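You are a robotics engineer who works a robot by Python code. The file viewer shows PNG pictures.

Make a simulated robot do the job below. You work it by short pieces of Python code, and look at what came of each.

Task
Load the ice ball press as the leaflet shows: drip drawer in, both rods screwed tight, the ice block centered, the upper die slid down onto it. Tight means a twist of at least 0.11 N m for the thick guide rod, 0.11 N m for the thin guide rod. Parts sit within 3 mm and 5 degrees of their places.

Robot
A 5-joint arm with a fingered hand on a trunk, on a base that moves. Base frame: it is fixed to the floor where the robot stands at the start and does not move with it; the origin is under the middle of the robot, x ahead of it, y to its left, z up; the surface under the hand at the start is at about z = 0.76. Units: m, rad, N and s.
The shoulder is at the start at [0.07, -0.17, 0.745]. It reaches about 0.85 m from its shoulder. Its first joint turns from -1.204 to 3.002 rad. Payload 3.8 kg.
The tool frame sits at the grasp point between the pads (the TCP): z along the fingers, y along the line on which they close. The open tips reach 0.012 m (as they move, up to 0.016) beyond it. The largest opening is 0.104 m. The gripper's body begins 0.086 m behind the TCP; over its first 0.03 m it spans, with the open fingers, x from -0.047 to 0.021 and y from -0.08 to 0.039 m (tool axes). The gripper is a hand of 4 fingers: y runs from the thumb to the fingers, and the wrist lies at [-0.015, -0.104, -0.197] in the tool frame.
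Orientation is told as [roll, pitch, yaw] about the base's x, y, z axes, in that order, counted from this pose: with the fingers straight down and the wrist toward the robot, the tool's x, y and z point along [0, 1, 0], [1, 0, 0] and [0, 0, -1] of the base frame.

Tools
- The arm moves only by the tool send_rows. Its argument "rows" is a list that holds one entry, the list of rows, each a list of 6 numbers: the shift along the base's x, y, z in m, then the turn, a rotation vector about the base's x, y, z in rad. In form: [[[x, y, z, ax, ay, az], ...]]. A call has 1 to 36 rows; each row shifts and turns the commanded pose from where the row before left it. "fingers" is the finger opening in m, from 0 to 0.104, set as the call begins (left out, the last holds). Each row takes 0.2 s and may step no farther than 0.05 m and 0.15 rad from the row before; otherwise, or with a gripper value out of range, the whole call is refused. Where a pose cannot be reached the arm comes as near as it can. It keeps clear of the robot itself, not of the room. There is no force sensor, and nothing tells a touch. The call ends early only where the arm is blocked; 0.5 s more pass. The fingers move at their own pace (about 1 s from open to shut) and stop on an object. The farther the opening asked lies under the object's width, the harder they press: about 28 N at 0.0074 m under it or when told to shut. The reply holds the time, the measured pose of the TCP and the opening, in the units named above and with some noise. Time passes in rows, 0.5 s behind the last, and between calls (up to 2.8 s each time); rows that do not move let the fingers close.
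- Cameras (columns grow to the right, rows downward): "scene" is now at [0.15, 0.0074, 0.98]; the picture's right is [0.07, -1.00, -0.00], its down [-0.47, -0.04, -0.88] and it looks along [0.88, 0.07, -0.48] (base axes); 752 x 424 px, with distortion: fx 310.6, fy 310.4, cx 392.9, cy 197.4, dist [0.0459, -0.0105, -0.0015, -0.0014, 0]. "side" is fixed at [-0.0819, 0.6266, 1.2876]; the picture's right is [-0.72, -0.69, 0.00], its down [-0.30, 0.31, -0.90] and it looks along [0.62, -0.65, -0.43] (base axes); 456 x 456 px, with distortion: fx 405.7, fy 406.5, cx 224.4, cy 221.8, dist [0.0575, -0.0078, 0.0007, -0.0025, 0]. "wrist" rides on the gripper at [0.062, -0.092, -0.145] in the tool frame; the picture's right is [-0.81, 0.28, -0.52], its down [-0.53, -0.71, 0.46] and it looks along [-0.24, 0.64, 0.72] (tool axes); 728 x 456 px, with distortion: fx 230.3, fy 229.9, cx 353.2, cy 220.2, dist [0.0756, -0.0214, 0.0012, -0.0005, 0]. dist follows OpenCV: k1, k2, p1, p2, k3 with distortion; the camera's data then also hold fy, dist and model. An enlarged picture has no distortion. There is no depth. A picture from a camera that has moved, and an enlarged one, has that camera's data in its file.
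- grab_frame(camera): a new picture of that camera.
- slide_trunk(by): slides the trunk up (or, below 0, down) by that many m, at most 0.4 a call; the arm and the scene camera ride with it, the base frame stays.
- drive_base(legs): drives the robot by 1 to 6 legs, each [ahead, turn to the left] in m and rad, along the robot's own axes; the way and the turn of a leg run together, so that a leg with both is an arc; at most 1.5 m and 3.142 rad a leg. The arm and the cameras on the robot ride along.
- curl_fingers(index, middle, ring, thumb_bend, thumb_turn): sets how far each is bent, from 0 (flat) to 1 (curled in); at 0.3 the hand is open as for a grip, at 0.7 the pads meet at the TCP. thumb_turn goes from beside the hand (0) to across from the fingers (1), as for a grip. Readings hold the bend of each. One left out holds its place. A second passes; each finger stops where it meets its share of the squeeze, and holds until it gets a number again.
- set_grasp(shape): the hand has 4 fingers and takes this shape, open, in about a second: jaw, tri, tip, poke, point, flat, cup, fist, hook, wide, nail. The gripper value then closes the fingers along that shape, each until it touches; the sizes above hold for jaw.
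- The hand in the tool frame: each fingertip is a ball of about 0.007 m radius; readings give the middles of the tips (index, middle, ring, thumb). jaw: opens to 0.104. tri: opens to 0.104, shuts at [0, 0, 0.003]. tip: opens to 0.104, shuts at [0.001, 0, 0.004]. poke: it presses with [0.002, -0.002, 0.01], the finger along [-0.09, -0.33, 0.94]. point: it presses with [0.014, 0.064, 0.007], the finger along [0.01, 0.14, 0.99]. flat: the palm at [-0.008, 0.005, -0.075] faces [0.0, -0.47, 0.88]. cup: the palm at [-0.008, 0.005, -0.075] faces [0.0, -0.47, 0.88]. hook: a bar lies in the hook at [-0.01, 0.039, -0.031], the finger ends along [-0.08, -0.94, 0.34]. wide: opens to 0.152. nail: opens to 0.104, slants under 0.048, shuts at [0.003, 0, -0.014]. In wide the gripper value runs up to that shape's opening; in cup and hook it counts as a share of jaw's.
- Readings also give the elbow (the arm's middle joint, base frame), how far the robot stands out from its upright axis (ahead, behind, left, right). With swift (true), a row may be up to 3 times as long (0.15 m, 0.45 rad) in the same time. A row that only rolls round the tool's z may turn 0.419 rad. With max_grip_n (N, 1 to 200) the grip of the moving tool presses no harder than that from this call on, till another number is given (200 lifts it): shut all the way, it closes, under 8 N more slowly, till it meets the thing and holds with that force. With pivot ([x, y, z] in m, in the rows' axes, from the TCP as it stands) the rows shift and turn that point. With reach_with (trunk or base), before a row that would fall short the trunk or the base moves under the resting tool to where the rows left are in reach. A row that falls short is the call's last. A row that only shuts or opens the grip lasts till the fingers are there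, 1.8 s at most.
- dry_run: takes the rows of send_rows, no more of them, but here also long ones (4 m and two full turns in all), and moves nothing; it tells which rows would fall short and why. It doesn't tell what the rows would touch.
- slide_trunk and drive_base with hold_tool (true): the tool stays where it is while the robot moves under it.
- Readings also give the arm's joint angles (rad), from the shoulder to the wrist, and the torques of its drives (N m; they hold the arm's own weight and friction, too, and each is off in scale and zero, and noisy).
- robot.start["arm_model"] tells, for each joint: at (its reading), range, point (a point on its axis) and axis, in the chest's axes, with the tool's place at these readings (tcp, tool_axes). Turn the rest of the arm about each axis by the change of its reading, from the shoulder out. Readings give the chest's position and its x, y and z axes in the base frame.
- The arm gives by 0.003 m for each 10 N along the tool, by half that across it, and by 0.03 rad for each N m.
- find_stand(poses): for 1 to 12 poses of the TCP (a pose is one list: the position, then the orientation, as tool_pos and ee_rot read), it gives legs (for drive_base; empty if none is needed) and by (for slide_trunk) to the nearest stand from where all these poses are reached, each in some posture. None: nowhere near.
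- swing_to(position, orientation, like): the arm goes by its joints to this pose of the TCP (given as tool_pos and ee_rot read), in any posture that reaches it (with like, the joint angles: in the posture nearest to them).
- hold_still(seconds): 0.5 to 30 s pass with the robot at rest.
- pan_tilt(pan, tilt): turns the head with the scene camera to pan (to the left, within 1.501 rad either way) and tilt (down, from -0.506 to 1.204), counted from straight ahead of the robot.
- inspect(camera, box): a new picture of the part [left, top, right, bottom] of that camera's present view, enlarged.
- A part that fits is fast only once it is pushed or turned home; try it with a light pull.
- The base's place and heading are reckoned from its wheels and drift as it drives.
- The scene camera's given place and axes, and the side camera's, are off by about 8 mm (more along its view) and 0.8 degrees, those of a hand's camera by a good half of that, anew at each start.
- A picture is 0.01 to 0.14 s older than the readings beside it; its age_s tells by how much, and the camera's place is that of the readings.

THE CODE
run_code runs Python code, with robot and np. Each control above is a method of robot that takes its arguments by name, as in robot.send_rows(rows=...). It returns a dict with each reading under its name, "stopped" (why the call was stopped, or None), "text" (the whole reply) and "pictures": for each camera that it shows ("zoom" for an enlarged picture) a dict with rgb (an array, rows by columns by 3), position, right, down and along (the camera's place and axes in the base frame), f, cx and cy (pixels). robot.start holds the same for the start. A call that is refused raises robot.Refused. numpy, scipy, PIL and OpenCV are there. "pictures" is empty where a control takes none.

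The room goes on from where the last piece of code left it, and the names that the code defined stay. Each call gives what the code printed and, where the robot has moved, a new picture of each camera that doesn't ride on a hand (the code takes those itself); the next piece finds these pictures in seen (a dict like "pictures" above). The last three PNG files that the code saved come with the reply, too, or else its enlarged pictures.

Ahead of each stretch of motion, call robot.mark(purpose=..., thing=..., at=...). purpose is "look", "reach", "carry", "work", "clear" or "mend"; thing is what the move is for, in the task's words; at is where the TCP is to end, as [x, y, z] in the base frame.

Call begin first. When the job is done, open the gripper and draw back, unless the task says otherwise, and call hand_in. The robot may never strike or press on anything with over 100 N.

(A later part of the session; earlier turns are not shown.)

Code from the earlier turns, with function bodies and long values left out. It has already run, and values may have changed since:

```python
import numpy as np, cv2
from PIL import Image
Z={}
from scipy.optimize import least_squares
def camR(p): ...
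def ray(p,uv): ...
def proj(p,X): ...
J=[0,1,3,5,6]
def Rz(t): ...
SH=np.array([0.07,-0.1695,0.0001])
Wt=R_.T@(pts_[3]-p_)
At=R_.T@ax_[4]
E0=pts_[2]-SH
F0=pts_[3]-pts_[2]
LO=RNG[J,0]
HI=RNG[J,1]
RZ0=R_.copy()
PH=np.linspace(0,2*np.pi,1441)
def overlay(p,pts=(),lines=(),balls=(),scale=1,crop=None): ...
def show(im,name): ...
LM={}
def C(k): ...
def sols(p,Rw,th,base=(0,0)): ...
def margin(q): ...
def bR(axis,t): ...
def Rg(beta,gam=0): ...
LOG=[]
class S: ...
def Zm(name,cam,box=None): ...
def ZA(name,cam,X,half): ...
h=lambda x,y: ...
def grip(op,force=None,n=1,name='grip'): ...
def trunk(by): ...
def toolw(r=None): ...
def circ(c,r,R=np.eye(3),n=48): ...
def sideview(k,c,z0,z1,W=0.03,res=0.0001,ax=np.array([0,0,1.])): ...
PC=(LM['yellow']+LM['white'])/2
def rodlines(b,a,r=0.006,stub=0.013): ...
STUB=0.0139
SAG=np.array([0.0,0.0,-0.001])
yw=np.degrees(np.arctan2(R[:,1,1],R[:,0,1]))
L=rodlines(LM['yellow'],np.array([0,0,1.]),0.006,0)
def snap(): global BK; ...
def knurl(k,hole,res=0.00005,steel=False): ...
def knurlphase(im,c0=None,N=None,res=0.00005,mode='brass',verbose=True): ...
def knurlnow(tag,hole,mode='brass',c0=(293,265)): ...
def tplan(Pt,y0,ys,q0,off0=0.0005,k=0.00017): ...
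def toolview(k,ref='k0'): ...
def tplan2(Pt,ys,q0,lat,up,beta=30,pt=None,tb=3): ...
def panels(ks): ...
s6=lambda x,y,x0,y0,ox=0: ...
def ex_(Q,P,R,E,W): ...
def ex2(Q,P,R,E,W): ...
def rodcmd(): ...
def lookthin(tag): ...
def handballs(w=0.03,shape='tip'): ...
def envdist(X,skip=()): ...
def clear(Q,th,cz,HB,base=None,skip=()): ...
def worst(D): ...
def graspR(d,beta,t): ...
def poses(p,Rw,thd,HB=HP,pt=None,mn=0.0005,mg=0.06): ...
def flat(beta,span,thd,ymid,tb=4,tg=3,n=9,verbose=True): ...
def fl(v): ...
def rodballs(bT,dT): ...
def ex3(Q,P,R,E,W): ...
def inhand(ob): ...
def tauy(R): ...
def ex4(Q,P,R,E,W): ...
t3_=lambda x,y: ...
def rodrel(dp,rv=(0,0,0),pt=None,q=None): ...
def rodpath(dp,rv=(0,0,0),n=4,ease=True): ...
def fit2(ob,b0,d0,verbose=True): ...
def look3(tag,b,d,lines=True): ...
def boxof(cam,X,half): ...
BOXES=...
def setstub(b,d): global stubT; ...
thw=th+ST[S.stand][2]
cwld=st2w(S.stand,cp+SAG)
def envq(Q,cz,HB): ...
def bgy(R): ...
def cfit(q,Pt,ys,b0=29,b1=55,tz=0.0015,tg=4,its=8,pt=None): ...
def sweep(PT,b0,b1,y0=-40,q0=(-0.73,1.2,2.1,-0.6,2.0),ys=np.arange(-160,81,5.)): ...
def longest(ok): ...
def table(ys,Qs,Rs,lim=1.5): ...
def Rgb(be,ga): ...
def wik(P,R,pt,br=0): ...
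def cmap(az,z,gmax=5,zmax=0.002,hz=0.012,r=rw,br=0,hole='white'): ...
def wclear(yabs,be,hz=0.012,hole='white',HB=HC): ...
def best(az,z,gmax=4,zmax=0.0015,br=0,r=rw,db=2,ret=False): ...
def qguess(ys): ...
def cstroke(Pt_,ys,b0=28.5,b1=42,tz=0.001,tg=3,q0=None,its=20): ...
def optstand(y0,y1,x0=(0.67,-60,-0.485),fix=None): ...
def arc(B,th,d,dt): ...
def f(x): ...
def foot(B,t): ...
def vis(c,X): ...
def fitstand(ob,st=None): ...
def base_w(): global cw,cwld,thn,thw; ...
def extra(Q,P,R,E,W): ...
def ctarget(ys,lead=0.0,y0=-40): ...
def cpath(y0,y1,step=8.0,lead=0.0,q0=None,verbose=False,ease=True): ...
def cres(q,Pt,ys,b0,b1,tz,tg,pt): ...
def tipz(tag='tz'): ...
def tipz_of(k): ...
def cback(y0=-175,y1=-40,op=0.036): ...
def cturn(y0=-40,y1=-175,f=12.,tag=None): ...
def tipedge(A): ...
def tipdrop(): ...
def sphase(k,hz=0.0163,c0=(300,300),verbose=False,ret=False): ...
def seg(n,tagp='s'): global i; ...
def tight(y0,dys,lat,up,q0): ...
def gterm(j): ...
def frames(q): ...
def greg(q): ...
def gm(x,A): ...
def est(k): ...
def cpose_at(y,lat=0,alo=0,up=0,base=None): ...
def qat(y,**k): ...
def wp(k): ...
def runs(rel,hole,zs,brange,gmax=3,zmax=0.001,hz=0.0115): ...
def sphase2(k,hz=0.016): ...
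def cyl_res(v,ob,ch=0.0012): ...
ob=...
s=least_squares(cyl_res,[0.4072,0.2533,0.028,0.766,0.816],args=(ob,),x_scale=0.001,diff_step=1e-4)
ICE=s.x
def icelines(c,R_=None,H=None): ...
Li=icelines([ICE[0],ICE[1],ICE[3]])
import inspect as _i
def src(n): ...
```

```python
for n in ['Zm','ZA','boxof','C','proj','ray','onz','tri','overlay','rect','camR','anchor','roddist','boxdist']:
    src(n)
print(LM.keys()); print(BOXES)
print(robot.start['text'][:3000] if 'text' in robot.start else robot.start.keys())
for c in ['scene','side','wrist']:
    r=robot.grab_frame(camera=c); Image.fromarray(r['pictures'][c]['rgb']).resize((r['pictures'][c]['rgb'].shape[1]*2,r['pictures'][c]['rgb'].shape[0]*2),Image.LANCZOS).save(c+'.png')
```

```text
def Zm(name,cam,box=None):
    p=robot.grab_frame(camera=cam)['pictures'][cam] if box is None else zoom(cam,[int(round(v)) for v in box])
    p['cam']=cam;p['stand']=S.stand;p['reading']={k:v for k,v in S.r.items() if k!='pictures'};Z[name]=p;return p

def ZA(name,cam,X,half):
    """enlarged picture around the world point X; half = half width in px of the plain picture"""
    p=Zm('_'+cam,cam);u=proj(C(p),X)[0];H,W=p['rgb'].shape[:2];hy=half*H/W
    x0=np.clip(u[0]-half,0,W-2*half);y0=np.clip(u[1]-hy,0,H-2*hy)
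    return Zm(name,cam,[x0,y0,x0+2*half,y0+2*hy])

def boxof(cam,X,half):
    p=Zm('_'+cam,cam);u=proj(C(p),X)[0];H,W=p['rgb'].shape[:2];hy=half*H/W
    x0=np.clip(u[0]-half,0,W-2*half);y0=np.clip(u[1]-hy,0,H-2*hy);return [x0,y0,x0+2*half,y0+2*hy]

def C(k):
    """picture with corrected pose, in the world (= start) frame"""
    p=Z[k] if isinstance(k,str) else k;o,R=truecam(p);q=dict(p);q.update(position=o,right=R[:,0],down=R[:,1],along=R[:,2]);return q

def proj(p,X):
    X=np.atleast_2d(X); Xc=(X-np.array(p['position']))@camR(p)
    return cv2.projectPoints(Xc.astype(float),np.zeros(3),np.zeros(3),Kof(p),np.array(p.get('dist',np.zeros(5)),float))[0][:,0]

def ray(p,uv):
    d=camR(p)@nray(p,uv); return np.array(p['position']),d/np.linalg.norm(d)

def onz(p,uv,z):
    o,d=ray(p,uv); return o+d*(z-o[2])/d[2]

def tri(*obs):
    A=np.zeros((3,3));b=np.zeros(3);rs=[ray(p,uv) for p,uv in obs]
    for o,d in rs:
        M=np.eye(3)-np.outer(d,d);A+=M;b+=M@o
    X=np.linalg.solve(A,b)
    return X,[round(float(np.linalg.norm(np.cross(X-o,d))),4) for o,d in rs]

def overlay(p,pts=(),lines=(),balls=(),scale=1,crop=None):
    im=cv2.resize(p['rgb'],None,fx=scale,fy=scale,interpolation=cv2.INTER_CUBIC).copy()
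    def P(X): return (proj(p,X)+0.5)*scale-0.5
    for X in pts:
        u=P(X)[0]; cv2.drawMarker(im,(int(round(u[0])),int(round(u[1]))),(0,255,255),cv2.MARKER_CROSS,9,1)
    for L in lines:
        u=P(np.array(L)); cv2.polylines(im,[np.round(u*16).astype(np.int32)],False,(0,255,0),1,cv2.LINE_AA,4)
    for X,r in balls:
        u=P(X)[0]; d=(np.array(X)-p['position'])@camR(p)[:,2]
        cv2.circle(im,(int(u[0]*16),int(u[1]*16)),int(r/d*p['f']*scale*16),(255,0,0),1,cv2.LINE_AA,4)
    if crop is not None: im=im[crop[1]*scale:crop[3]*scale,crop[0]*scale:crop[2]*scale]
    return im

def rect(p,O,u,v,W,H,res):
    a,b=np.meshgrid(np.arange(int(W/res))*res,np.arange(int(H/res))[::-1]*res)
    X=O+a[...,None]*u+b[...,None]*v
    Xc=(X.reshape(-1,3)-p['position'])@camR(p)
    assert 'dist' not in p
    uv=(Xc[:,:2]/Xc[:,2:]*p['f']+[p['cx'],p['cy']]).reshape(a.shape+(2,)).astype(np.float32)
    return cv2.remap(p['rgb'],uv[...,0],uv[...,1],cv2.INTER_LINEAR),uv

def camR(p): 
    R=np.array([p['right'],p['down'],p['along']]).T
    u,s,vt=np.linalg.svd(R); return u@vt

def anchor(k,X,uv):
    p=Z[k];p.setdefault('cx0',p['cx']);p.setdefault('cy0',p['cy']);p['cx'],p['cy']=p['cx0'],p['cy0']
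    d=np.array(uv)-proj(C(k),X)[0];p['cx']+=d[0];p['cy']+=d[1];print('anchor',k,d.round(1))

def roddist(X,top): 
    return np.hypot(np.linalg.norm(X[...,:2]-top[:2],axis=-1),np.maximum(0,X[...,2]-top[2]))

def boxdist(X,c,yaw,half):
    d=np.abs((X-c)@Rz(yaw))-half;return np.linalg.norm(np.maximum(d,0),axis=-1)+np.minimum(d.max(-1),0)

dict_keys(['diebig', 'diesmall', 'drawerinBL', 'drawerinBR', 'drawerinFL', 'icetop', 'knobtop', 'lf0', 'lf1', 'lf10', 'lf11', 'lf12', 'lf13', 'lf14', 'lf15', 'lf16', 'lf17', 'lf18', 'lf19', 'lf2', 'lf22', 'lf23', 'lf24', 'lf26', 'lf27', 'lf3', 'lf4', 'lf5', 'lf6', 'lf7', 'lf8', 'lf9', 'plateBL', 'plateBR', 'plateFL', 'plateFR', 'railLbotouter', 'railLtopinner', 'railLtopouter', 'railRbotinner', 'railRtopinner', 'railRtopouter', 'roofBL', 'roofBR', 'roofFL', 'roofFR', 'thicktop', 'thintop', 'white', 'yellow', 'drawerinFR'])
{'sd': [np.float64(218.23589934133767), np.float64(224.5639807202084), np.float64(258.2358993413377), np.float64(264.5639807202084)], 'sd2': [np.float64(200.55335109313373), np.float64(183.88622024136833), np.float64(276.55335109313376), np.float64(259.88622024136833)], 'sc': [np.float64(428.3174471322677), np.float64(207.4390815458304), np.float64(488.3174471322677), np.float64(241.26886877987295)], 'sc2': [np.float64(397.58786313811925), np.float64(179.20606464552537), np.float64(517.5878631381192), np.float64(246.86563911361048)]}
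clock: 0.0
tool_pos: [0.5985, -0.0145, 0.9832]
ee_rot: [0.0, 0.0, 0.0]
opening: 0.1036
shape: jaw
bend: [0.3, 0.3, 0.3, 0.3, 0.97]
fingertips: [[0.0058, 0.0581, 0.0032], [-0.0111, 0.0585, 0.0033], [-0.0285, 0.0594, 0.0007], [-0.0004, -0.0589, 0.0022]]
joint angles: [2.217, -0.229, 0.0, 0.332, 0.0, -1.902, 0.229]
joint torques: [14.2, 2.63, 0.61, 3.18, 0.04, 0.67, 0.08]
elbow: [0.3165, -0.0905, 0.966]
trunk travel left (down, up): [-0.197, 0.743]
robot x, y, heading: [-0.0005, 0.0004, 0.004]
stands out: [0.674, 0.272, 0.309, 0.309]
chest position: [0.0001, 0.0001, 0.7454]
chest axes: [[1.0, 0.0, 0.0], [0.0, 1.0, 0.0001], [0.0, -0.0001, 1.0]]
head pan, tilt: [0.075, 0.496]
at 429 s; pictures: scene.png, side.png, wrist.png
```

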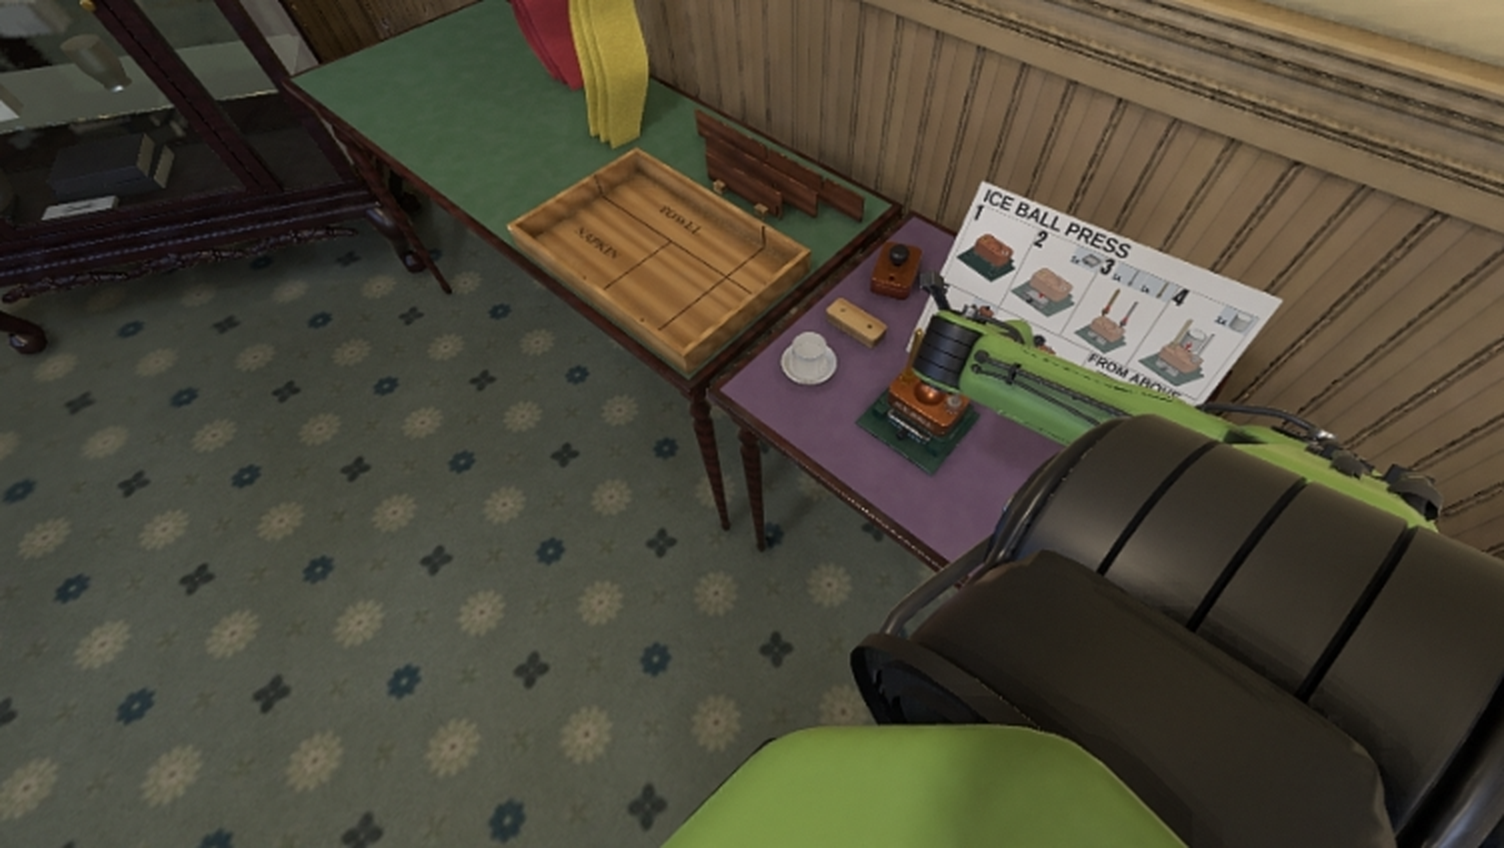

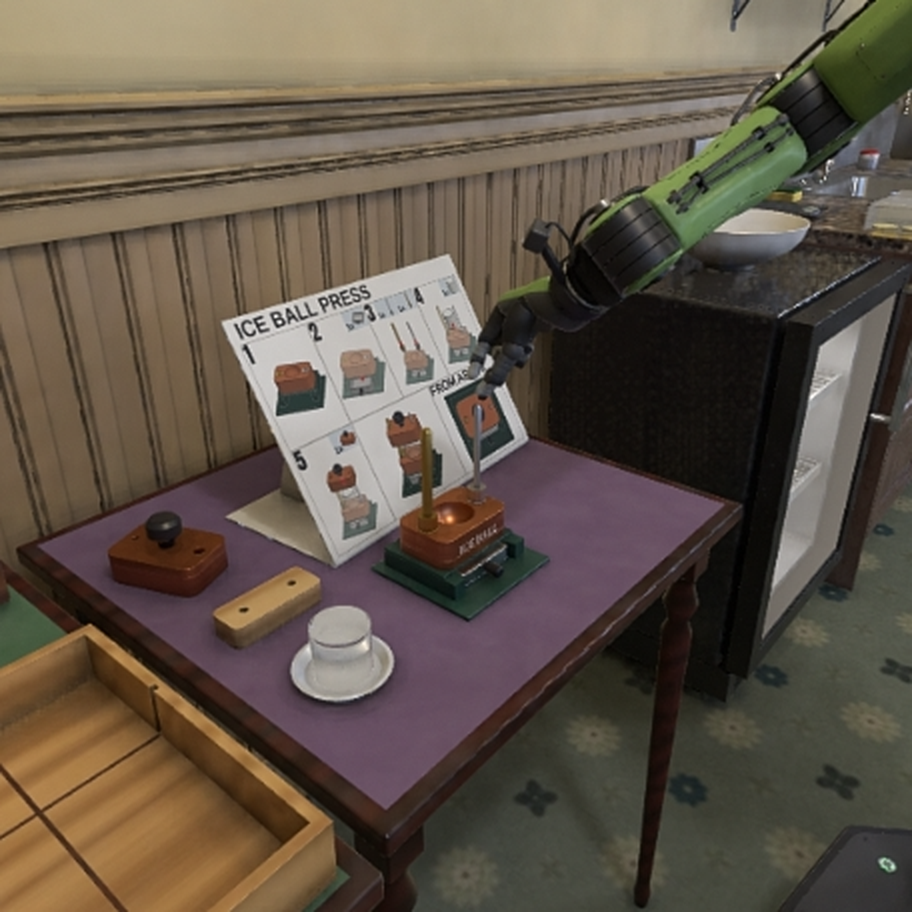

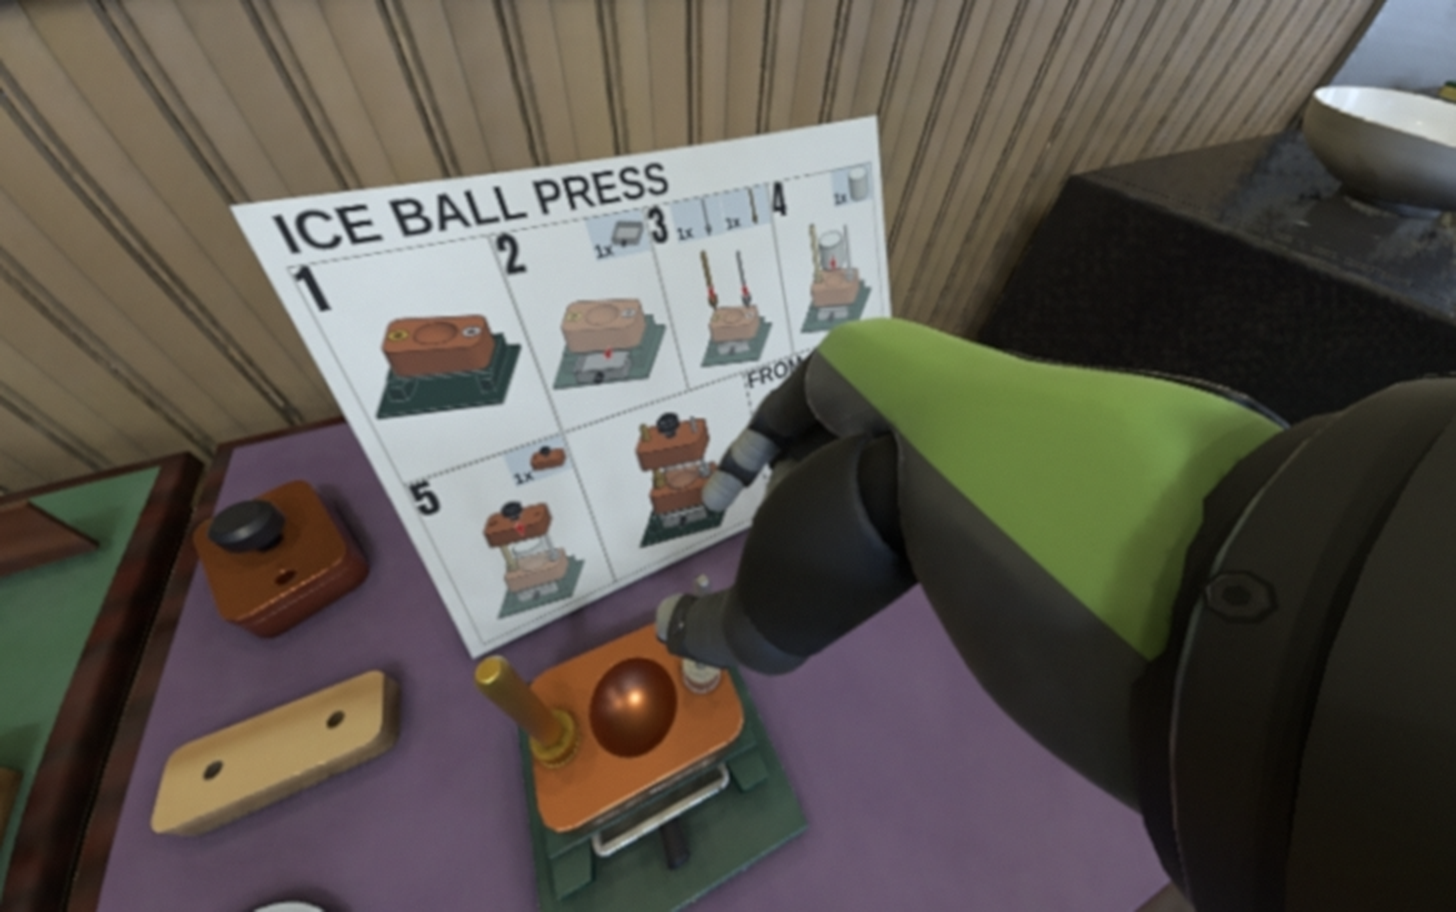

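```python
p=Zm('lf45','wrist',[190,200,400,332]);show(p['rgb'],'a.png')
p=Zm('lf4','wrist',[370,70,460,170]);show(p['rgb'],'b.png')
ZA('ice_sd','side',np.r_[ICE[:2],0.79],38);show(overlay(C('ice_sd'),lines=icelines(np.r_[ICE[:2],ICE[3]]),scale=2),'c.png')
print([k for k in Z if 'lf' in k or 'leaf' in k][:60])
```

```text
['lf_sc1', 'lf_sc2', 'lf_sc3', 'lf_sd1', 'lf_sd2', 'lf_sd3', 'lf_w', 's1_leaf', 's1_leaf2', 's1_sleaf', 's1_sleaf2', 'd_leaf', 'c_leaf', 's3_leaf', 'lf_top', 't2_leaf', 'u1_leaf', 's6_leaf', 'lf45', 'lf4']
at 429 s; pictures: a.png, b.png, c.png
```

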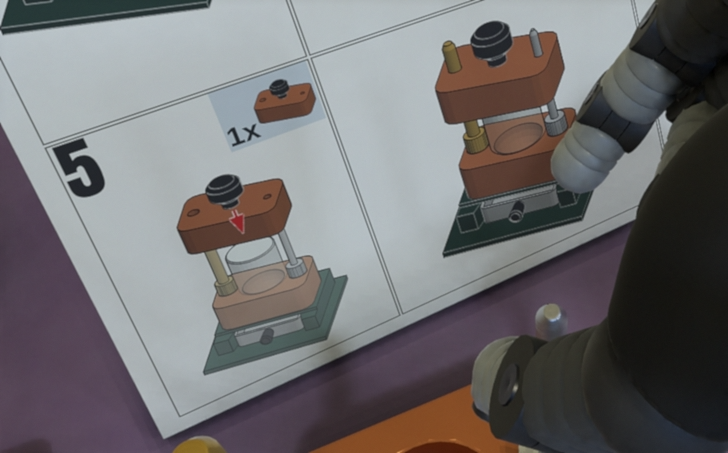

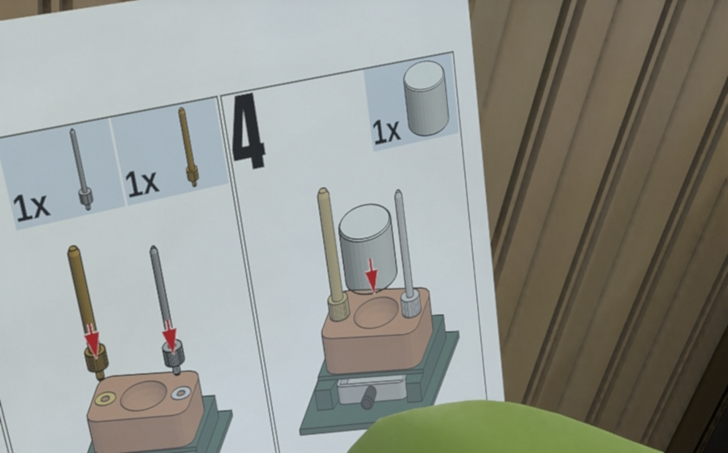

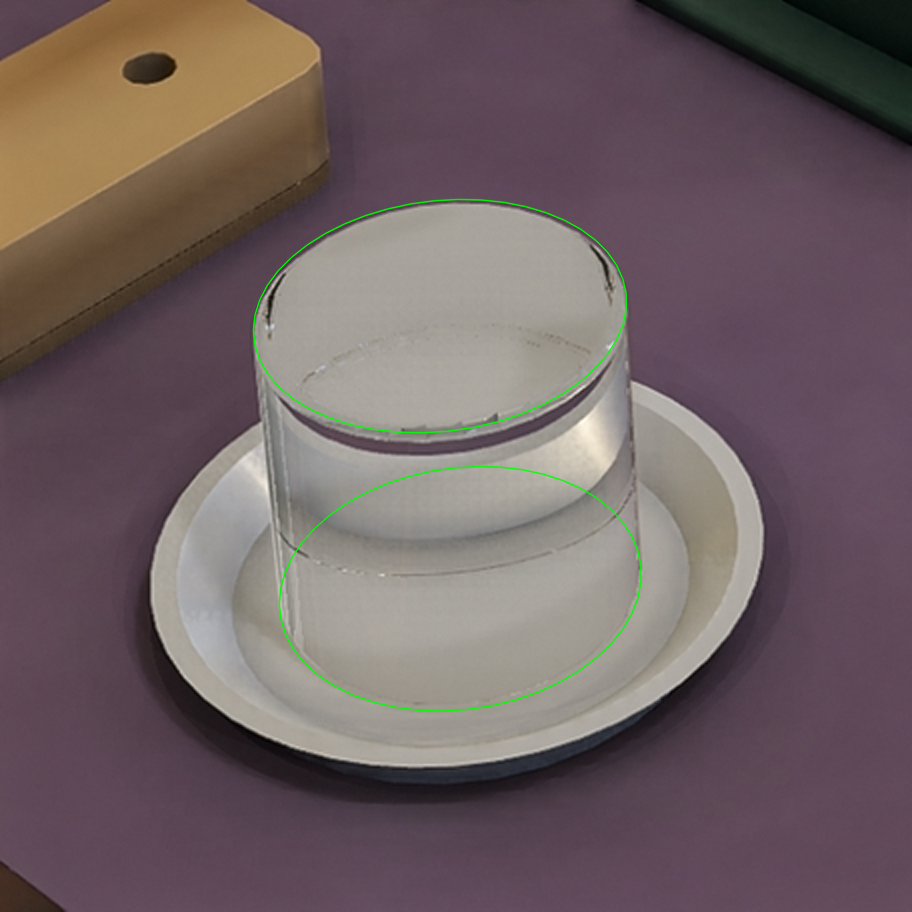

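```python
base_w();print(cwld,np.degrees(thw),SH,E0,F0,Wt,LO,HI,SAG)
seen_sh={}
for n,r in LOG:
    if r.get('shape') in('tri','jaw','wide'):
        seen_sh.setdefault((r['shape'],round(r['opening'],2)),(n,r['fingertips'],r['bend']))
for k in sorted(seen_sh):print(k,seen_sh[k])
def feas(p,be,yaws,B,thd,pt=np.array([-0.001,0,0.003]),mg=0.06):
    o=[]
    for y in yaws:
        Rw=Rz(np.radians(y))@Rg(be)
        for q,cz in sols(np.array(p)-Rw@pt-SAG,Rw,np.radians(thd),B):
            if 0.7<cz<1.48 and margin(q)>mg:o.append((y,cz,q))
    return o
gi=np.r_[ICE[:2],ICE[4]-0.014];gp=np.r_[PC[:2],0.8265+0.0534-0.014]
np.set_printoptions(precision=3,suppress=True,linewidth=170)
for B,thd in((cwld[:2],np.degrees(thw)),((-0.054,-0.008),58.2)):
    print('stand',B,thd)
    for be in(-10,0,10,20,30):
        print(' beta',be)
        print('   pick ',[(y,round(cz,3)) for y,cz,q in feas(gi,be,range(-90,121,15),B,thd)])
        print('   place',[(y,round(cz,3)) for y,cz,q in feas(gp,be,range(-30,41,10),B,thd)])
```

```text
[-0.1479 -0.2881  1.4465] 84.78996502986767 [ 0.07   -0.1695  0.0001] [ 0.0297 -0.     -0.3395] [-0.0295 -0.0001 -0.2834] [-0.015  -0.1045 -0.1972] [-1.1519 -0.4014  0.0349 -2.0071 -3.002 ] [2.9671 2.5656 2.5133 2.0071 3.002 ] [ 0.     0.    -0.001]
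('jaw', 0.1) ('trunk', [[0.0058, 0.0581, 0.0032], [-0.0111, 0.0585, 0.0033], [-0.0285, 0.0594, 0.0007], [-0.0004, -0.0589, 0.0022]], [0.3, 0.3, 0.3, 0.3, 0.97])
('tri', 0.0) ('shut', [[0.0094, 0.0025, 0.0042], [-0.0096, 0.0026, 0.0039], [-0.0248, -0.0067, -0.0559], [-0.0004, -0.0048, 0.0034]], [0.7, 0.71, 0.96, 0.7, 1.0])
('tri', 0.01) ('push drawer', [[0.0095, 0.0126, 0.0052], [-0.0095, 0.0163, 0.0047], [-0.0248, -0.0067, -0.0559], [-0.0006, -0.0162, 0.0032]], [0.65, 0.62, 0.95, 0.64, 1.0])
('tri', 0.02) ('ease', [[0.0097, 0.0196, 0.0039], [-0.0092, 0.0195, 0.0046], [-0.0251, -0.007, -0.0548], [0.0001, -0.02, 0.0039]], [0.6, 0.6, 0.95, 0.6, 1.0])
('tri', 0.03) ('back off', [[0.0086, 0.0214, 0.0042], [-0.0094, 0.0222, 0.004], [-0.0248, -0.0067, -0.0559], [0.0001, -0.0227, 0.0033]], [0.58, 0.58, 0.95, 0.58, 1.0])
('tri', 0.04) ('to thick rod', [[0.0083, 0.0248, 0.0042], [-0.0092, 0.0248, 0.004], [-0.0249, -0.0074, -0.0555], [0.0006, -0.0256, 0.0031]], [0.56, 0.56, 0.95, 0.56, 1.0])
('tri', 0.07) ('trunk', [[0.0096, 0.0446, 0.0042], [-0.0093, 0.0437, 0.0043], [-0.0251, -0.0046, -0.0647], [0.0, -0.0453, 0.0024]], [0.41, 0.41, 1.0, 0.43, 0.99])
('tri', 0.08) ('grip', [[0.0087, 0.045, 0.0038], [-0.0091, 0.0447, 0.0044], [-0.0248, -0.0073, -0.0556], [-0.0001, -0.0465, 0.0028]], [0.41, 0.41, 0.95, 0.4, 0.99])
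('tri', 0.1) ('tri', [[0.0081, 0.0584, 0.0031], [-0.0096, 0.0591, 0.0036], [-0.026, -0.0073, -0.0523], [-0.0004, -0.0589, 0.0022]], [0.31, 0.3, 0.93, 0.3, 0.97])
stand [-0.148 -0.288] 84.78996502986767
 beta -10
Traceback (most recent call last):
  File "code221", line 11, in feas
    for q,cz in sols(np.array(p)-Rw@pt-SAG,Rw,np.radians(thd),B):
                ~~~~^^^^^^^^^^^^^^^^^^^^^^^^^^^^^^^^^^^^^^^^^^^^
  File "code20", line 11, in sols
    return [(q,p[2]-z) for q,z in ik_zfree(tochest(p,(base[0],base[1],th)),Rz(-th)@Rw,margin=0.0)]
                                  ~~~~~~~~^^^^^^^^^^^^^^^^^^^^^^^^^^^^^^^^^^^^^^^^^^^^^^^^^^^^^^^
  File "code10", line 26, in ik_zfree
    f=ev(PH,br)[0]
      ~~^^^^^^^
  File "code10", line 23, in ev
    return np.linalg.norm(W-E,axis=1)-L2,q1,q2,E,W
           ~~~~~~~~~~~~~~~~~~~~~~~~~~^~~
ValueError: operands could not be broadcast together with shapes (1441,) (5,49,3)
at 429 s; pictures: none, as the robot has not moved
```

```python
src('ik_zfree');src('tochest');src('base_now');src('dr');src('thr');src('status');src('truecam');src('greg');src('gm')
L2=float(np.linalg.norm(F0));print('L1',globals().get('L1') if np.ndim(globals().get('L1'))==0 else 'array')
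```

```text
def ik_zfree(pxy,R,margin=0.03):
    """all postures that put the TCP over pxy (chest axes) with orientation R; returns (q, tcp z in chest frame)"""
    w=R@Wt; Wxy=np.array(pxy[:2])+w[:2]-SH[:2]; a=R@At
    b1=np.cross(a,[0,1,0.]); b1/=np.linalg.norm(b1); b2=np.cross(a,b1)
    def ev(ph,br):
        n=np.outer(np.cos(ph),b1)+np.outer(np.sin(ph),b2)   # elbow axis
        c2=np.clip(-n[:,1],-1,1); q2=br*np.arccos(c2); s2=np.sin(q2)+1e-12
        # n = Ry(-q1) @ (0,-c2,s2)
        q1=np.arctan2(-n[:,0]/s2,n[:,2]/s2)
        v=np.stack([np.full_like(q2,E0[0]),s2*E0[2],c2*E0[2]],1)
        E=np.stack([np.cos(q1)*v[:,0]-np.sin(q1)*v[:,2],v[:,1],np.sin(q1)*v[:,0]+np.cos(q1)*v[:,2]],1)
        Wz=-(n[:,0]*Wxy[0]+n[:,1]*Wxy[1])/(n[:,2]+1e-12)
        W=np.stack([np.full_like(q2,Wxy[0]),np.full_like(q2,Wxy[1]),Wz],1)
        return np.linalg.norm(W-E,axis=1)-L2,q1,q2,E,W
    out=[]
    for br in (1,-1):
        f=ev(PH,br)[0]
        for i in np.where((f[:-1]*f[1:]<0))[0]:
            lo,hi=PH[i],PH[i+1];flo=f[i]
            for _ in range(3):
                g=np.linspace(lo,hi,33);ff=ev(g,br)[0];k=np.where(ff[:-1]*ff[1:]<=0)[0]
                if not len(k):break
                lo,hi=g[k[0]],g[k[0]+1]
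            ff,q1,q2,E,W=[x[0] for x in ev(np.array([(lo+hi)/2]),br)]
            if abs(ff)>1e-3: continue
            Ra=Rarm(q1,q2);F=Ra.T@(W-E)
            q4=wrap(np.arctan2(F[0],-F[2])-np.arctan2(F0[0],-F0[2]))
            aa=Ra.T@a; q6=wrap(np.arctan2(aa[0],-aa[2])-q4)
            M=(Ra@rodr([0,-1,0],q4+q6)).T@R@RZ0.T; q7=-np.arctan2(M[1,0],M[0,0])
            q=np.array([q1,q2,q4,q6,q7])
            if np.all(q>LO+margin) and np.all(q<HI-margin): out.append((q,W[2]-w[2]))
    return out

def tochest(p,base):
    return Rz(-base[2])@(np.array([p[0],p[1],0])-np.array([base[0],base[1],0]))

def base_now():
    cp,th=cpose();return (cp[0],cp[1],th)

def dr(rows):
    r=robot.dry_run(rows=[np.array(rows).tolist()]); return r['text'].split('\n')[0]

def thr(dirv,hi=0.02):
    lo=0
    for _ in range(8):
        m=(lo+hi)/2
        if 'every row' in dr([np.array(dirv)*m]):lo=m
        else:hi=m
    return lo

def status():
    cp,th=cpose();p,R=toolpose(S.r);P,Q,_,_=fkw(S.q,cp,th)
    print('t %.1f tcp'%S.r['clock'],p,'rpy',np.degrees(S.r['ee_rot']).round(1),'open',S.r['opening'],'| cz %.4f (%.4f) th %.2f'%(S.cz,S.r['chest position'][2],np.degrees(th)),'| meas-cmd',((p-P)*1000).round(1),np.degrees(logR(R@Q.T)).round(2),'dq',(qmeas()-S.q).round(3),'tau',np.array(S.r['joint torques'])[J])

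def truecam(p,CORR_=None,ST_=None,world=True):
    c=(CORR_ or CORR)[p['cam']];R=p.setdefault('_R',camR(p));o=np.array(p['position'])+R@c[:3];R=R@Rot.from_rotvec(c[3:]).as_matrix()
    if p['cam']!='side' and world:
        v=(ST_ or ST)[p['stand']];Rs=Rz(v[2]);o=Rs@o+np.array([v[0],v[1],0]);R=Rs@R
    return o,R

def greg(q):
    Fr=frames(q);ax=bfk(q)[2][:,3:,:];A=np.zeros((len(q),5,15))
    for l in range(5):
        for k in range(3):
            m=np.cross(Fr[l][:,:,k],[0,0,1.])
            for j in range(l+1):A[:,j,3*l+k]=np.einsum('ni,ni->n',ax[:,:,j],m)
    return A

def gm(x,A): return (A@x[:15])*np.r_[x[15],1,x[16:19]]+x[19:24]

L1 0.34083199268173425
at 429 s; pictures: none, as the robot has not moved
```

```python
print(np.shape(PH),np.shape(At),np.shape(J),np.shape(RZ0))
for B,thd in((cwld[:2],np.degrees(thw)),((-0.054,-0.008),58.2)):
    print('stand',B,thd)
    for be in(-10,0,10,20,30):
        print(' beta',be)
        print('   pick ',[(y,round(float(cz),3)) for y,cz,q in feas(gi,be,range(-90,121,15),B,thd)])
        print('   place',[(y,round(float(cz),3)) for y,cz,q in feas(gp,be,range(-30,41,10),B,thd)])
```

```text
(1441,) (3,) (5,) (3, 3)
stand [-0.148 -0.288] 84.78996502986767
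 beta -10
   pick  [(45, 1.247), (45, 0.902), (60, 0.775), (90, 1.085), (105, 1.019), (120, 0.811), (120, 0.902)]
   place [(-30, 1.346), (-20, 1.36), (-10, 1.377), (0, 1.397), (10, 1.419), (20, 1.444), (30, 1.478)]
 beta 0
   pick  [(30, 1.263), (30, 0.896), (60, 0.707), (75, 1.095), (90, 1.025), (105, 0.823), (105, 0.897)]
   place [(-30, 1.395), (-20, 1.409), (-10, 1.427), (0, 1.448), (10, 1.475)]
 beta 10
   pick  [(15, 1.24), (15, 0.894), (45, 0.7), (60, 1.098), (75, 1.028), (90, 0.813), (90, 0.898)]
   place [(-30, 1.402), (-20, 1.42), (-10, 1.442), (0, 1.47), (40, 1.301)]
 beta 20
   pick  [(0, 1.143), (0, 0.93), (15, 1.339), (60, 1.034), (75, 0.754), (75, 0.93)]
   place [(-30, 1.378), (-20, 1.4), (-10, 1.424), (0, 1.46), (20, 1.298), (30, 1.298), (40, 1.298)]
 beta 30
   pick  [(0, 1.198), (60, 0.966)]
   place [(-30, 1.333), (-20, 1.352), (-10, 1.371), (0, 1.399), (10, 1.291), (20, 1.308), (30, 1.31), (40, 1.301)]
stand (-0.054, -0.008) 58.2
 beta -10
   pick  [(60, 1.455), (90, 1.071), (105, 1.058), (120, 1.04)]
   place [(-10, 1.299), (0, 1.315), (10, 1.332), (20, 1.352), (30, 1.38), (40, 1.443), (40, 1.288)]
 beta 0
   pick  [(45, 1.446), (75, 1.085), (90, 1.067), (105, 1.044), (120, 0.996)]
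   place [(-30, 1.31), (-20, 1.323), (-10, 1.339), (0, 1.357), (10, 1.379), (20, 1.42), (30, 1.304), (40, 1.323)]
 beta 10
   pick  [(30, 1.384), (60, 1.09), (75, 1.073), (90, 1.048), (105, 0.806), (105, 0.996)]
   place [(-30, 1.311), (-20, 1.327), (-10, 1.343), (0, 1.36), (10, 1.298), (10, 1.397), (20, 1.328), (30, 1.342), (40, 1.346)]
 beta 20
   pick  [(15, 1.256), (45, 1.086), (60, 1.075), (75, 1.054), (90, 0.772), (90, 1.005)]
   place [(-30, 1.284), (-20, 1.293), (20, 1.381), (30, 1.364), (40, 1.354)]
 beta 30
   pick  [(0, 1.095), (15, 1.094), (30, 1.07), (45, 1.072), (60, 1.061), (75, 0.719), (75, 1.021)]
   place [(-30, 1.232), (20, 1.402), (30, 1.372), (40, 1.351)]
at 429 s; pictures: none, as the robot has not moved
```

```python
import time
def zsols(pxy,Rrel,pt,zs=np.arange(-0.72,0.12,0.012),mg=0.06):
    """batch: pxy (n,2) chest frame, Rrel (n,3,3) -> list of (index, z_rel, q) """
    n=len(pxy);m=len(zs);out=[]
    P=np.concatenate([np.repeat(pxy,m,0),np.tile(zs,n)[:,None]],1);R=np.repeat(Rrel,m,0)
    for br in(0,1):
        q,e=wik(P,R,pt,br);q=q.reshape(n,m,5);e=e.reshape(n,m)
        ok=(e[:,:-1]*e[:,1:]<=0)&(abs(e[:,:-1]-e[:,1:])<25)
        i,k=np.where(ok);f=e[i,k]/(e[i,k]-e[i,k+1]+1e-12);z=zs[k]+f*(zs[k+1]-zs[k])
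        if len(i)==0:continue
        qq,ee=wik(np.c_[pxy[i],z],Rrel[i],pt,br)
        g=(np.minimum(qq-LO,HI-qq).min(1)>mg)&(abs(ee)<1.5)
        out.append((i[g],z[g],qq[g]))
    return [np.concatenate(x) for x in zip(*out)]
pt0=np.array([0,0,0.003])
t0=time.time()
import matplotlib;matplotlib.use('Agg');import matplotlib.pyplot as plt
fig,ax=plt.subplots(3,5,figsize=(19.5,11.5),dpi=100)
yw=np.arange(-200,100,3.)
for a,be in enumerate((-20,0,20)):
    for b,rr_ in enumerate((0.45,0.52,0.6,0.68,0.76)):
        for az,col in zip((-15,-25,-35,-45,-55,-65,-75),plt.cm.jet(np.linspace(0,1,7))):
            pxy=np.tile(rr_*np.array([np.cos(np.radians(az)),np.sin(np.radians(az))]),(len(yw),1))
            i,z,q=zsols(pxy,bR([0,0,1],np.radians(yw))@Rg(be),pt0)
            ax[a,b].plot(yw[i],z,'.',color=col,ms=4,label=str(az))
        ax[a,b].set_title('beta %d r %.2f'%(be,rr_));ax[a,b].grid();ax[a,b].set_xlim(-200,100);ax[a,b].set_ylim(-0.72,0.12)
ax[0,0].legend();plt.tight_layout();plt.savefig('a.png');plt.close();print(time.time()-t0)
```

```text
Traceback (most recent call last):
  File "code224", line 17, in <module>
    import matplotlib;matplotlib.use('Agg');import matplotlib.pyplot as plt
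    ^^^^^^^^^^^^^^^^^
ModuleNotFoundError: No module named 'matplotlib'
at 429 s; pictures: none, as the robot has not moved
```

```python
t0=time.time()
yw=np.arange(-200,100,2.)
cols=[(0,0,255),(0,150,255),(0,190,150),(0,170,0),(200,170,0),(255,100,0),(220,0,0)]
def panel(be,rr_,azs=(-15,-25,-35,-45,-55,-65,-75)):
    im=np.full((380,390,3),255,np.uint8)
    fx=lambda y:((np.asarray(y)+200)*1.2+25).astype(int);fz=lambda z:((0.12-np.asarray(z))*420+15).astype(int)
    for y in range(-180,91,30):cv2.line(im,(int(fx(y)),15),(int(fx(y)),368),(215,215,215),1);cv2.putText(im,str(y),(int(fx(y))-14,378),0,0.3,(0,0,0),1)
    for z in np.arange(-0.7,0.11,0.1):cv2.line(im,(25,int(fz(z))),(388,int(fz(z))),(215,215,215),1);cv2.putText(im,'%.1f'%z,(0,int(fz(z))+3),0,0.3,(0,0,0),1)
    for az,col in zip(azs,cols):
        pxy=np.tile(rr_*np.array([np.cos(np.radians(az)),np.sin(np.radians(az))]),(len(yw),1))
        i,z,q=zsols(pxy,bR([0,0,1],np.radians(yw))@Rg(be),pt0)
        for u,v in zip(fx(yw[i]),fz(z)):cv2.circle(im,(int(u),int(v)),1,col,-1)
    cv2.putText(im,'beta %d r %.2f'%(be,rr_),(30,11),0,0.45,(0,0,0),1);return im
show(np.vstack([np.hstack([panel(be,rr_) for rr_ in(0.45,0.52,0.6,0.68,0.76)]) for be in(-20,0,20)]),'a.png');print(time.time()-t0)
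```

```text
Traceback (most recent call last):
  File "code225", line 14, in <module>
    show(np.vstack([np.hstack([panel(be,rr_) for rr_ in(0.45,0.52,0.6,0.68,0.76)]) for be in(-20,0,20)]),'a.png');print(time.time()-t0)
                               ~~~~~^^^^^^^^
  File "code225", line 11, in panel
    i,z,q=zsols(pxy,bR([0,0,1],np.radians(yw))@Rg(be),pt0)
    ^^^^^
ValueError: not enough values to unpack (expected 3, got 0)
at 429 s; pictures: none, as the robot has not moved
```

```python
def zsols(pxy,Rrel,pt,zs=np.arange(-0.72,0.12,0.012),mg=0.06):
    n=len(pxy);m=len(zs);out=[(np.zeros(0,int),np.zeros(0),np.zeros((0,5)))]
    P=np.concatenate([np.repeat(pxy,m,0),np.tile(zs,n)[:,None]],1);R=np.repeat(Rrel,m,0)
    for br in(0,1):
        q,e=wik(P,R,pt,br);q=q.reshape(n,m,5);e=e.reshape(n,m)
        ok=(e[:,:-1]*e[:,1:]<=0)&(abs(e[:,:-1]-e[:,1:])<25)
        i,k=np.where(ok)
        if len(i)==0:continue
        f=e[i,k]/(e[i,k]-e[i,k+1]+1e-12);z=zs[k]+f*(zs[k+1]-zs[k])
        qq,ee=wik(np.c_[pxy[i],z],Rrel[i],pt,br)
        g=(np.minimum(qq-LO,HI-qq).min(1)>mg)&(abs(ee)<1.5)
        out.append((i[g],z[g],qq[g]))
    return [np.concatenate(x) for x in zip(*out)]
t0=time.time()
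show(np.vstack([np.hstack([panel(be,rr_) for rr_ in(0.45,0.52,0.6,0.68,0.76)]) for be in(-20,0,20)]),'a.png');print(time.time()-t0)
```

```text
5.4240076541900635
at 429 s; pictures: a.png
```

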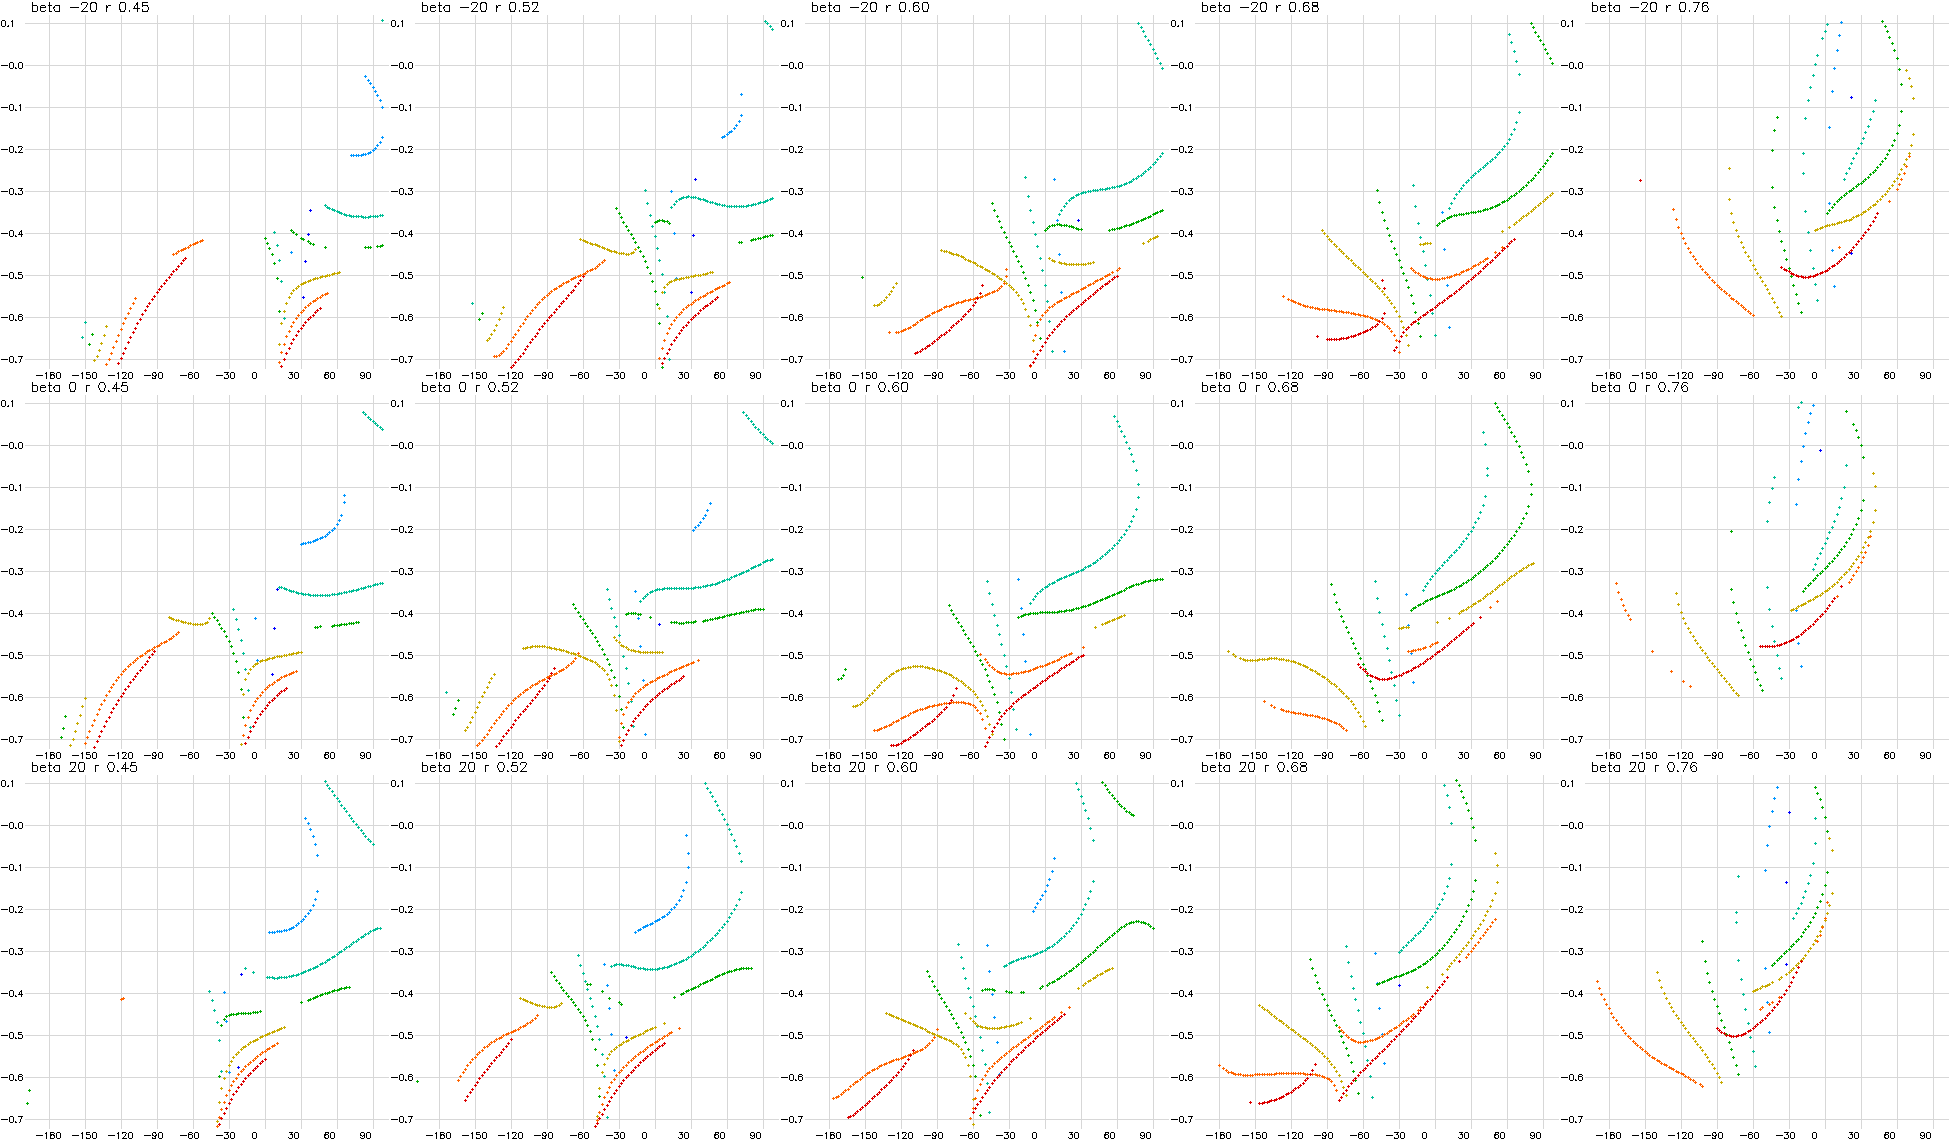

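```python
KN=LM['knobtop'];print(KN,LM['diebig'],LM['diesmall'])
dax=np.degrees(np.arctan2(*(LM['diesmall']-LM['diebig'])[[1,0]]));rax=np.degrees(np.arctan2(*(LM['white']-LM['yellow'])[[1,0]]));DROT=rax-dax;print(dax,rax,DROT)
def relsol(p,yaw,be,B,th,pt=pt0):
    """all arrays of the same length; returns index, cz, q"""
    d=np.asarray(p)[:2]-B;c,s=np.cos(th),np.sin(th);pxy=np.c_[c*d[:,0]+s*d[:,1],-s*d[:,0]+c*d[:,1]]
    i,z,q=zsols(pxy,bR([0,0,1],np.radians(yaw)-th)@Rg(be),pt);return i,p[2]-z,q
t0=time.time()
ths=np.arange(30,111,5.)
for B in((-0.054,-0.008),(0,0),(-0.02,-0.08),(-0.05,0.08),(-0.10,0.12),(0.0,0.1)):
    Bn=np.tile(B,(len(ths),1));print('stand',B,'r die %.3f r PC %.3f'%(np.linalg.norm(KN[:2]-B),np.linalg.norm(PC[:2]-B)))
    i,cz,q=relsol(np.r_[KN[:2],0.817],np.full(len(ths),63.),-12,Bn,np.radians(ths))
    print('  pick ',[(int(ths[a]),round(float(c),2)) for a,c in sorted(zip(i,cz))])
    i,cz,q=relsol(np.r_[PC[:2],1.005],np.full(len(ths),63.+DROT),-12,Bn,np.radians(ths))
    print('  hover',[(int(ths[a]),round(float(c),3)) for a,c in sorted(zip(i,cz))])
print(time.time()-t0)
```

```text
[0.681 0.278 0.83 ] [0.643 0.26  0.796] [0.719 0.295 0.796]
24.738529818543167 -87.23382452150535 -111.97235434004853
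stand (-0.054, -0.008) r die 0.789 r PC 0.517
  pick  [(60, 1.1), (65, 1.13), (70, 1.16), (75, 1.18), (80, 1.21), (85, 1.23), (100, 1.29), (105, 1.31), (110, 1.32)]
  hover [(65, 1.569), (70, 1.644), (75, 1.703)]
stand (0, 0) r die 0.736 r PC 0.463
  pick  [(60, 1.14), (65, 1.17), (70, 1.19), (75, 1.22), (80, 1.24), (85, 1.26), (90, 1.29), (95, 1.31), (100, 1.34), (105, 1.37), (110, 1.39)]
  hover [(70, 1.61), (75, 1.677)]
stand (-0.02, -0.08) r die 0.787 r PC 0.497
  pick  [(60, 0.71), (80, 0.71), (105, 1.28), (110, 1.3)]
  hover [(75, 1.62), (80, 1.693)]
stand (-0.05, 0.08) r die 0.758 r PC 0.512
  pick  [(50, 1.06), (55, 1.11), (60, 1.15), (65, 1.18), (70, 1.2), (75, 1.23), (90, 1.31), (95, 1.33), (100, 1.35), (105, 1.36), (110, 1.36)]
  hover [(55, 1.531), (60, 1.601), (65, 1.659), (70, 1.709)]
stand (-0.1, 0.12) r die 0.797 r PC 0.565
  pick  [(50, 1.03), (55, 1.08), (60, 1.12), (65, 1.16), (70, 0.71), (70, 1.18), (75, 0.72), (80, 0.73), (85, 1.26), (90, 1.27), (95, 1.29), (100, 1.29), (105, 0.85), (110, 0.89)]
  hover [(50, 1.534), (55, 1.602), (60, 1.657), (65, 1.702)]
stand (0.0, 0.1) r die 0.704 r PC 0.464
  pick  [(50, 1.11), (55, 1.15), (60, 1.18), (65, 1.21), (70, 1.24), (85, 1.33), (90, 1.37), (95, 1.4), (100, 1.42)]
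  hover [(55, 1.522), (60, 1.584), (65, 1.64), (70, 1.69)]
0.09438824653625488
at 429 s; pictures: none, as the robot has not moved
```

```python
t0=time.time()
ths=np.arange(30,100,1.)
for be in(-12,0):
  print('beta',be)
  for B in((0,0),(-0.054,-0.008),(-0.02,-0.08),(-0.08,-0.1),(-0.1,-0.2),(-0.148,-0.288),(-0.05,0.08),(-0.10,0.12),(-0.15,0.05),(-0.2,0.0),(-0.25,0.0)):
    Bn=np.tile(B,(len(ths),1))
    i,cz,q=relsol(np.r_[PC[:2],1.005],np.full(len(ths),63.+DROT),be,Bn,np.radians(ths))
    print('  ',B,'r %.2f az %.0f'%(np.linalg.norm(PC[:2]-B),np.degrees(np.arctan2(*(PC[:2]-B)[::-1]))),[(int(ths[a]),round(float(c),3),round(float(margin(qq)),2)) for a,c,qq in sorted(zip(i,cz,q),key=lambda t:t[0]) if c<1.52][-7:])
print(time.time()-t0)
```

```text
beta -12
   (0, 0) r 0.46 az 6 []
   (-0.054, -0.008) r 0.52 az 6 []
   (-0.02, -0.08) r 0.50 az 15 []
   (-0.08, -0.1) r 0.56 az 15 []
   (-0.1, -0.2) r 0.61 az 24 [(77, 1.514, 0.07)]
   (-0.148, -0.288) r 0.69 az 29 [(85, 1.458, 0.14), (86, 1.48, 0.22), (87, 1.497, 0.3), (88, 1.509, 0.36), (89, 1.519, 0.41)]
   (-0.05, 0.08) r 0.51 az -4 [(54, 1.515, 0.07)]
   (-0.1, 0.12) r 0.57 az -7 [(47, 1.483, 0.09), (48, 1.501, 0.14), (49, 1.518, 0.2)]
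   (-0.15, 0.05) r 0.61 az -0 [(53, 1.47, 0.08), (54, 1.493, 0.15), (55, 1.513, 0.21)]
   (-0.2, 0.0) r 0.66 az 4 [(57, 1.431, 0.06), (58, 1.462, 0.15), (59, 1.487, 0.22), (60, 1.509, 0.29)]
   (-0.25, 0.0) r 0.71 az 4 [(58, 1.394, 0.11), (59, 1.432, 0.21), (60, 1.46, 0.29), (61, 1.483, 0.36), (62, 1.501, 0.42), (63, 1.518, 0.48)]
beta 0
   (0, 0) r 0.46 az 6 [(66, 1.508, 0.06)]
   (-0.054, -0.008) r 0.52 az 6 [(62, 1.503, 0.1), (63, 1.518, 0.15)]
   (-0.02, -0.08) r 0.50 az 15 []
   (-0.08, -0.1) r 0.56 az 15 [(69, 1.505, 0.08)]
   (-0.1, -0.2) r 0.61 az 24 [(76, 1.49, 0.07), (77, 1.514, 0.14)]
   (-0.148, -0.288) r 0.69 az 29 [(82, 1.446, 0.12), (83, 1.476, 0.21), (84, 1.5, 0.28), (85, 1.52, 0.36)]
   (-0.05, 0.08) r 0.51 az -4 [(51, 1.474, 0.1), (52, 1.487, 0.14), (53, 1.5, 0.19), (54, 1.512, 0.22)]
   (-0.1, 0.12) r 0.57 az -7 [(42, 1.436, 0.1), (43, 1.453, 0.15), (44, 1.469, 0.2), (45, 1.484, 0.24), (46, 1.498, 0.29), (47, 1.511, 0.33)]
   (-0.15, 0.05) r 0.61 az -0 [(49, 1.436, 0.11), (50, 1.457, 0.17), (51, 1.477, 0.22), (52, 1.494, 0.28), (53, 1.511, 0.32)]
   (-0.2, 0.0) r 0.66 az 4 [(53, 1.409, 0.1), (54, 1.438, 0.18), (55, 1.462, 0.25), (56, 1.483, 0.31), (57, 1.502, 0.36), (58, 1.52, 0.42)]
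   (-0.25, 0.0) r 0.71 az 4 [(53, 1.375, 0.14), (54, 1.413, 0.24), (55, 1.442, 0.31), (56, 1.466, 0.38), (57, 1.487, 0.44), (58, 1.505, 0.5)]
0.6612002849578857
at 429 s; pictures: none, as the robot has not moved
```

```python
Pw,Rw=toolw();HBt=handballs(0.036,'tip')
bl=[(Pw+Rw@b[:3],b[3]) for b in HBt[13:]]
Ww=Pw+Rw@Wt
ZA('wr_sd','side',Pw+Rw@np.array([0,-0.06,-0.13]),80);ZA('wr_sc','scene',Pw+Rw@np.array([0,-0.06,-0.13]),110)
show(np.hstack([overlay(C('wr_sd'),balls=bl,pts=[Ww],scale=2)]),'a.png');show(overlay(C('wr_sc'),balls=bl,pts=[Ww],scale=2),'b.png')
ZA('kn_sd','side',KN-[0,0,0.03],38)
show(np.hstack([sideview('kn_sd',KN,0.76,0.84,W=0.06),overlay(C('kn_sd'),scale=2)[56:856]]),'c.png')
```

```text
Traceback (most recent call last):
  File "code229", line 7, in <module>
    show(np.hstack([sideview('kn_sd',KN,0.76,0.84,W=0.06),overlay(C('kn_sd'),scale=2)[56:856]]),'c.png')
         ~~~~~~~~~^^^^^^^^^^^^^^^^^^^^^^^^^^^^^^^^^^^^^^^^^^^^^^^^^^^^^^^^^^^^^^^^^^^^^^^^^^^^^
ValueError: all the input array dimensions except for the concatenation axis must match exactly, but along dimension 0, the array at index 0 has size 799 and the array at index 1 has size 800
at 429 s; pictures: a.png, b.png
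```

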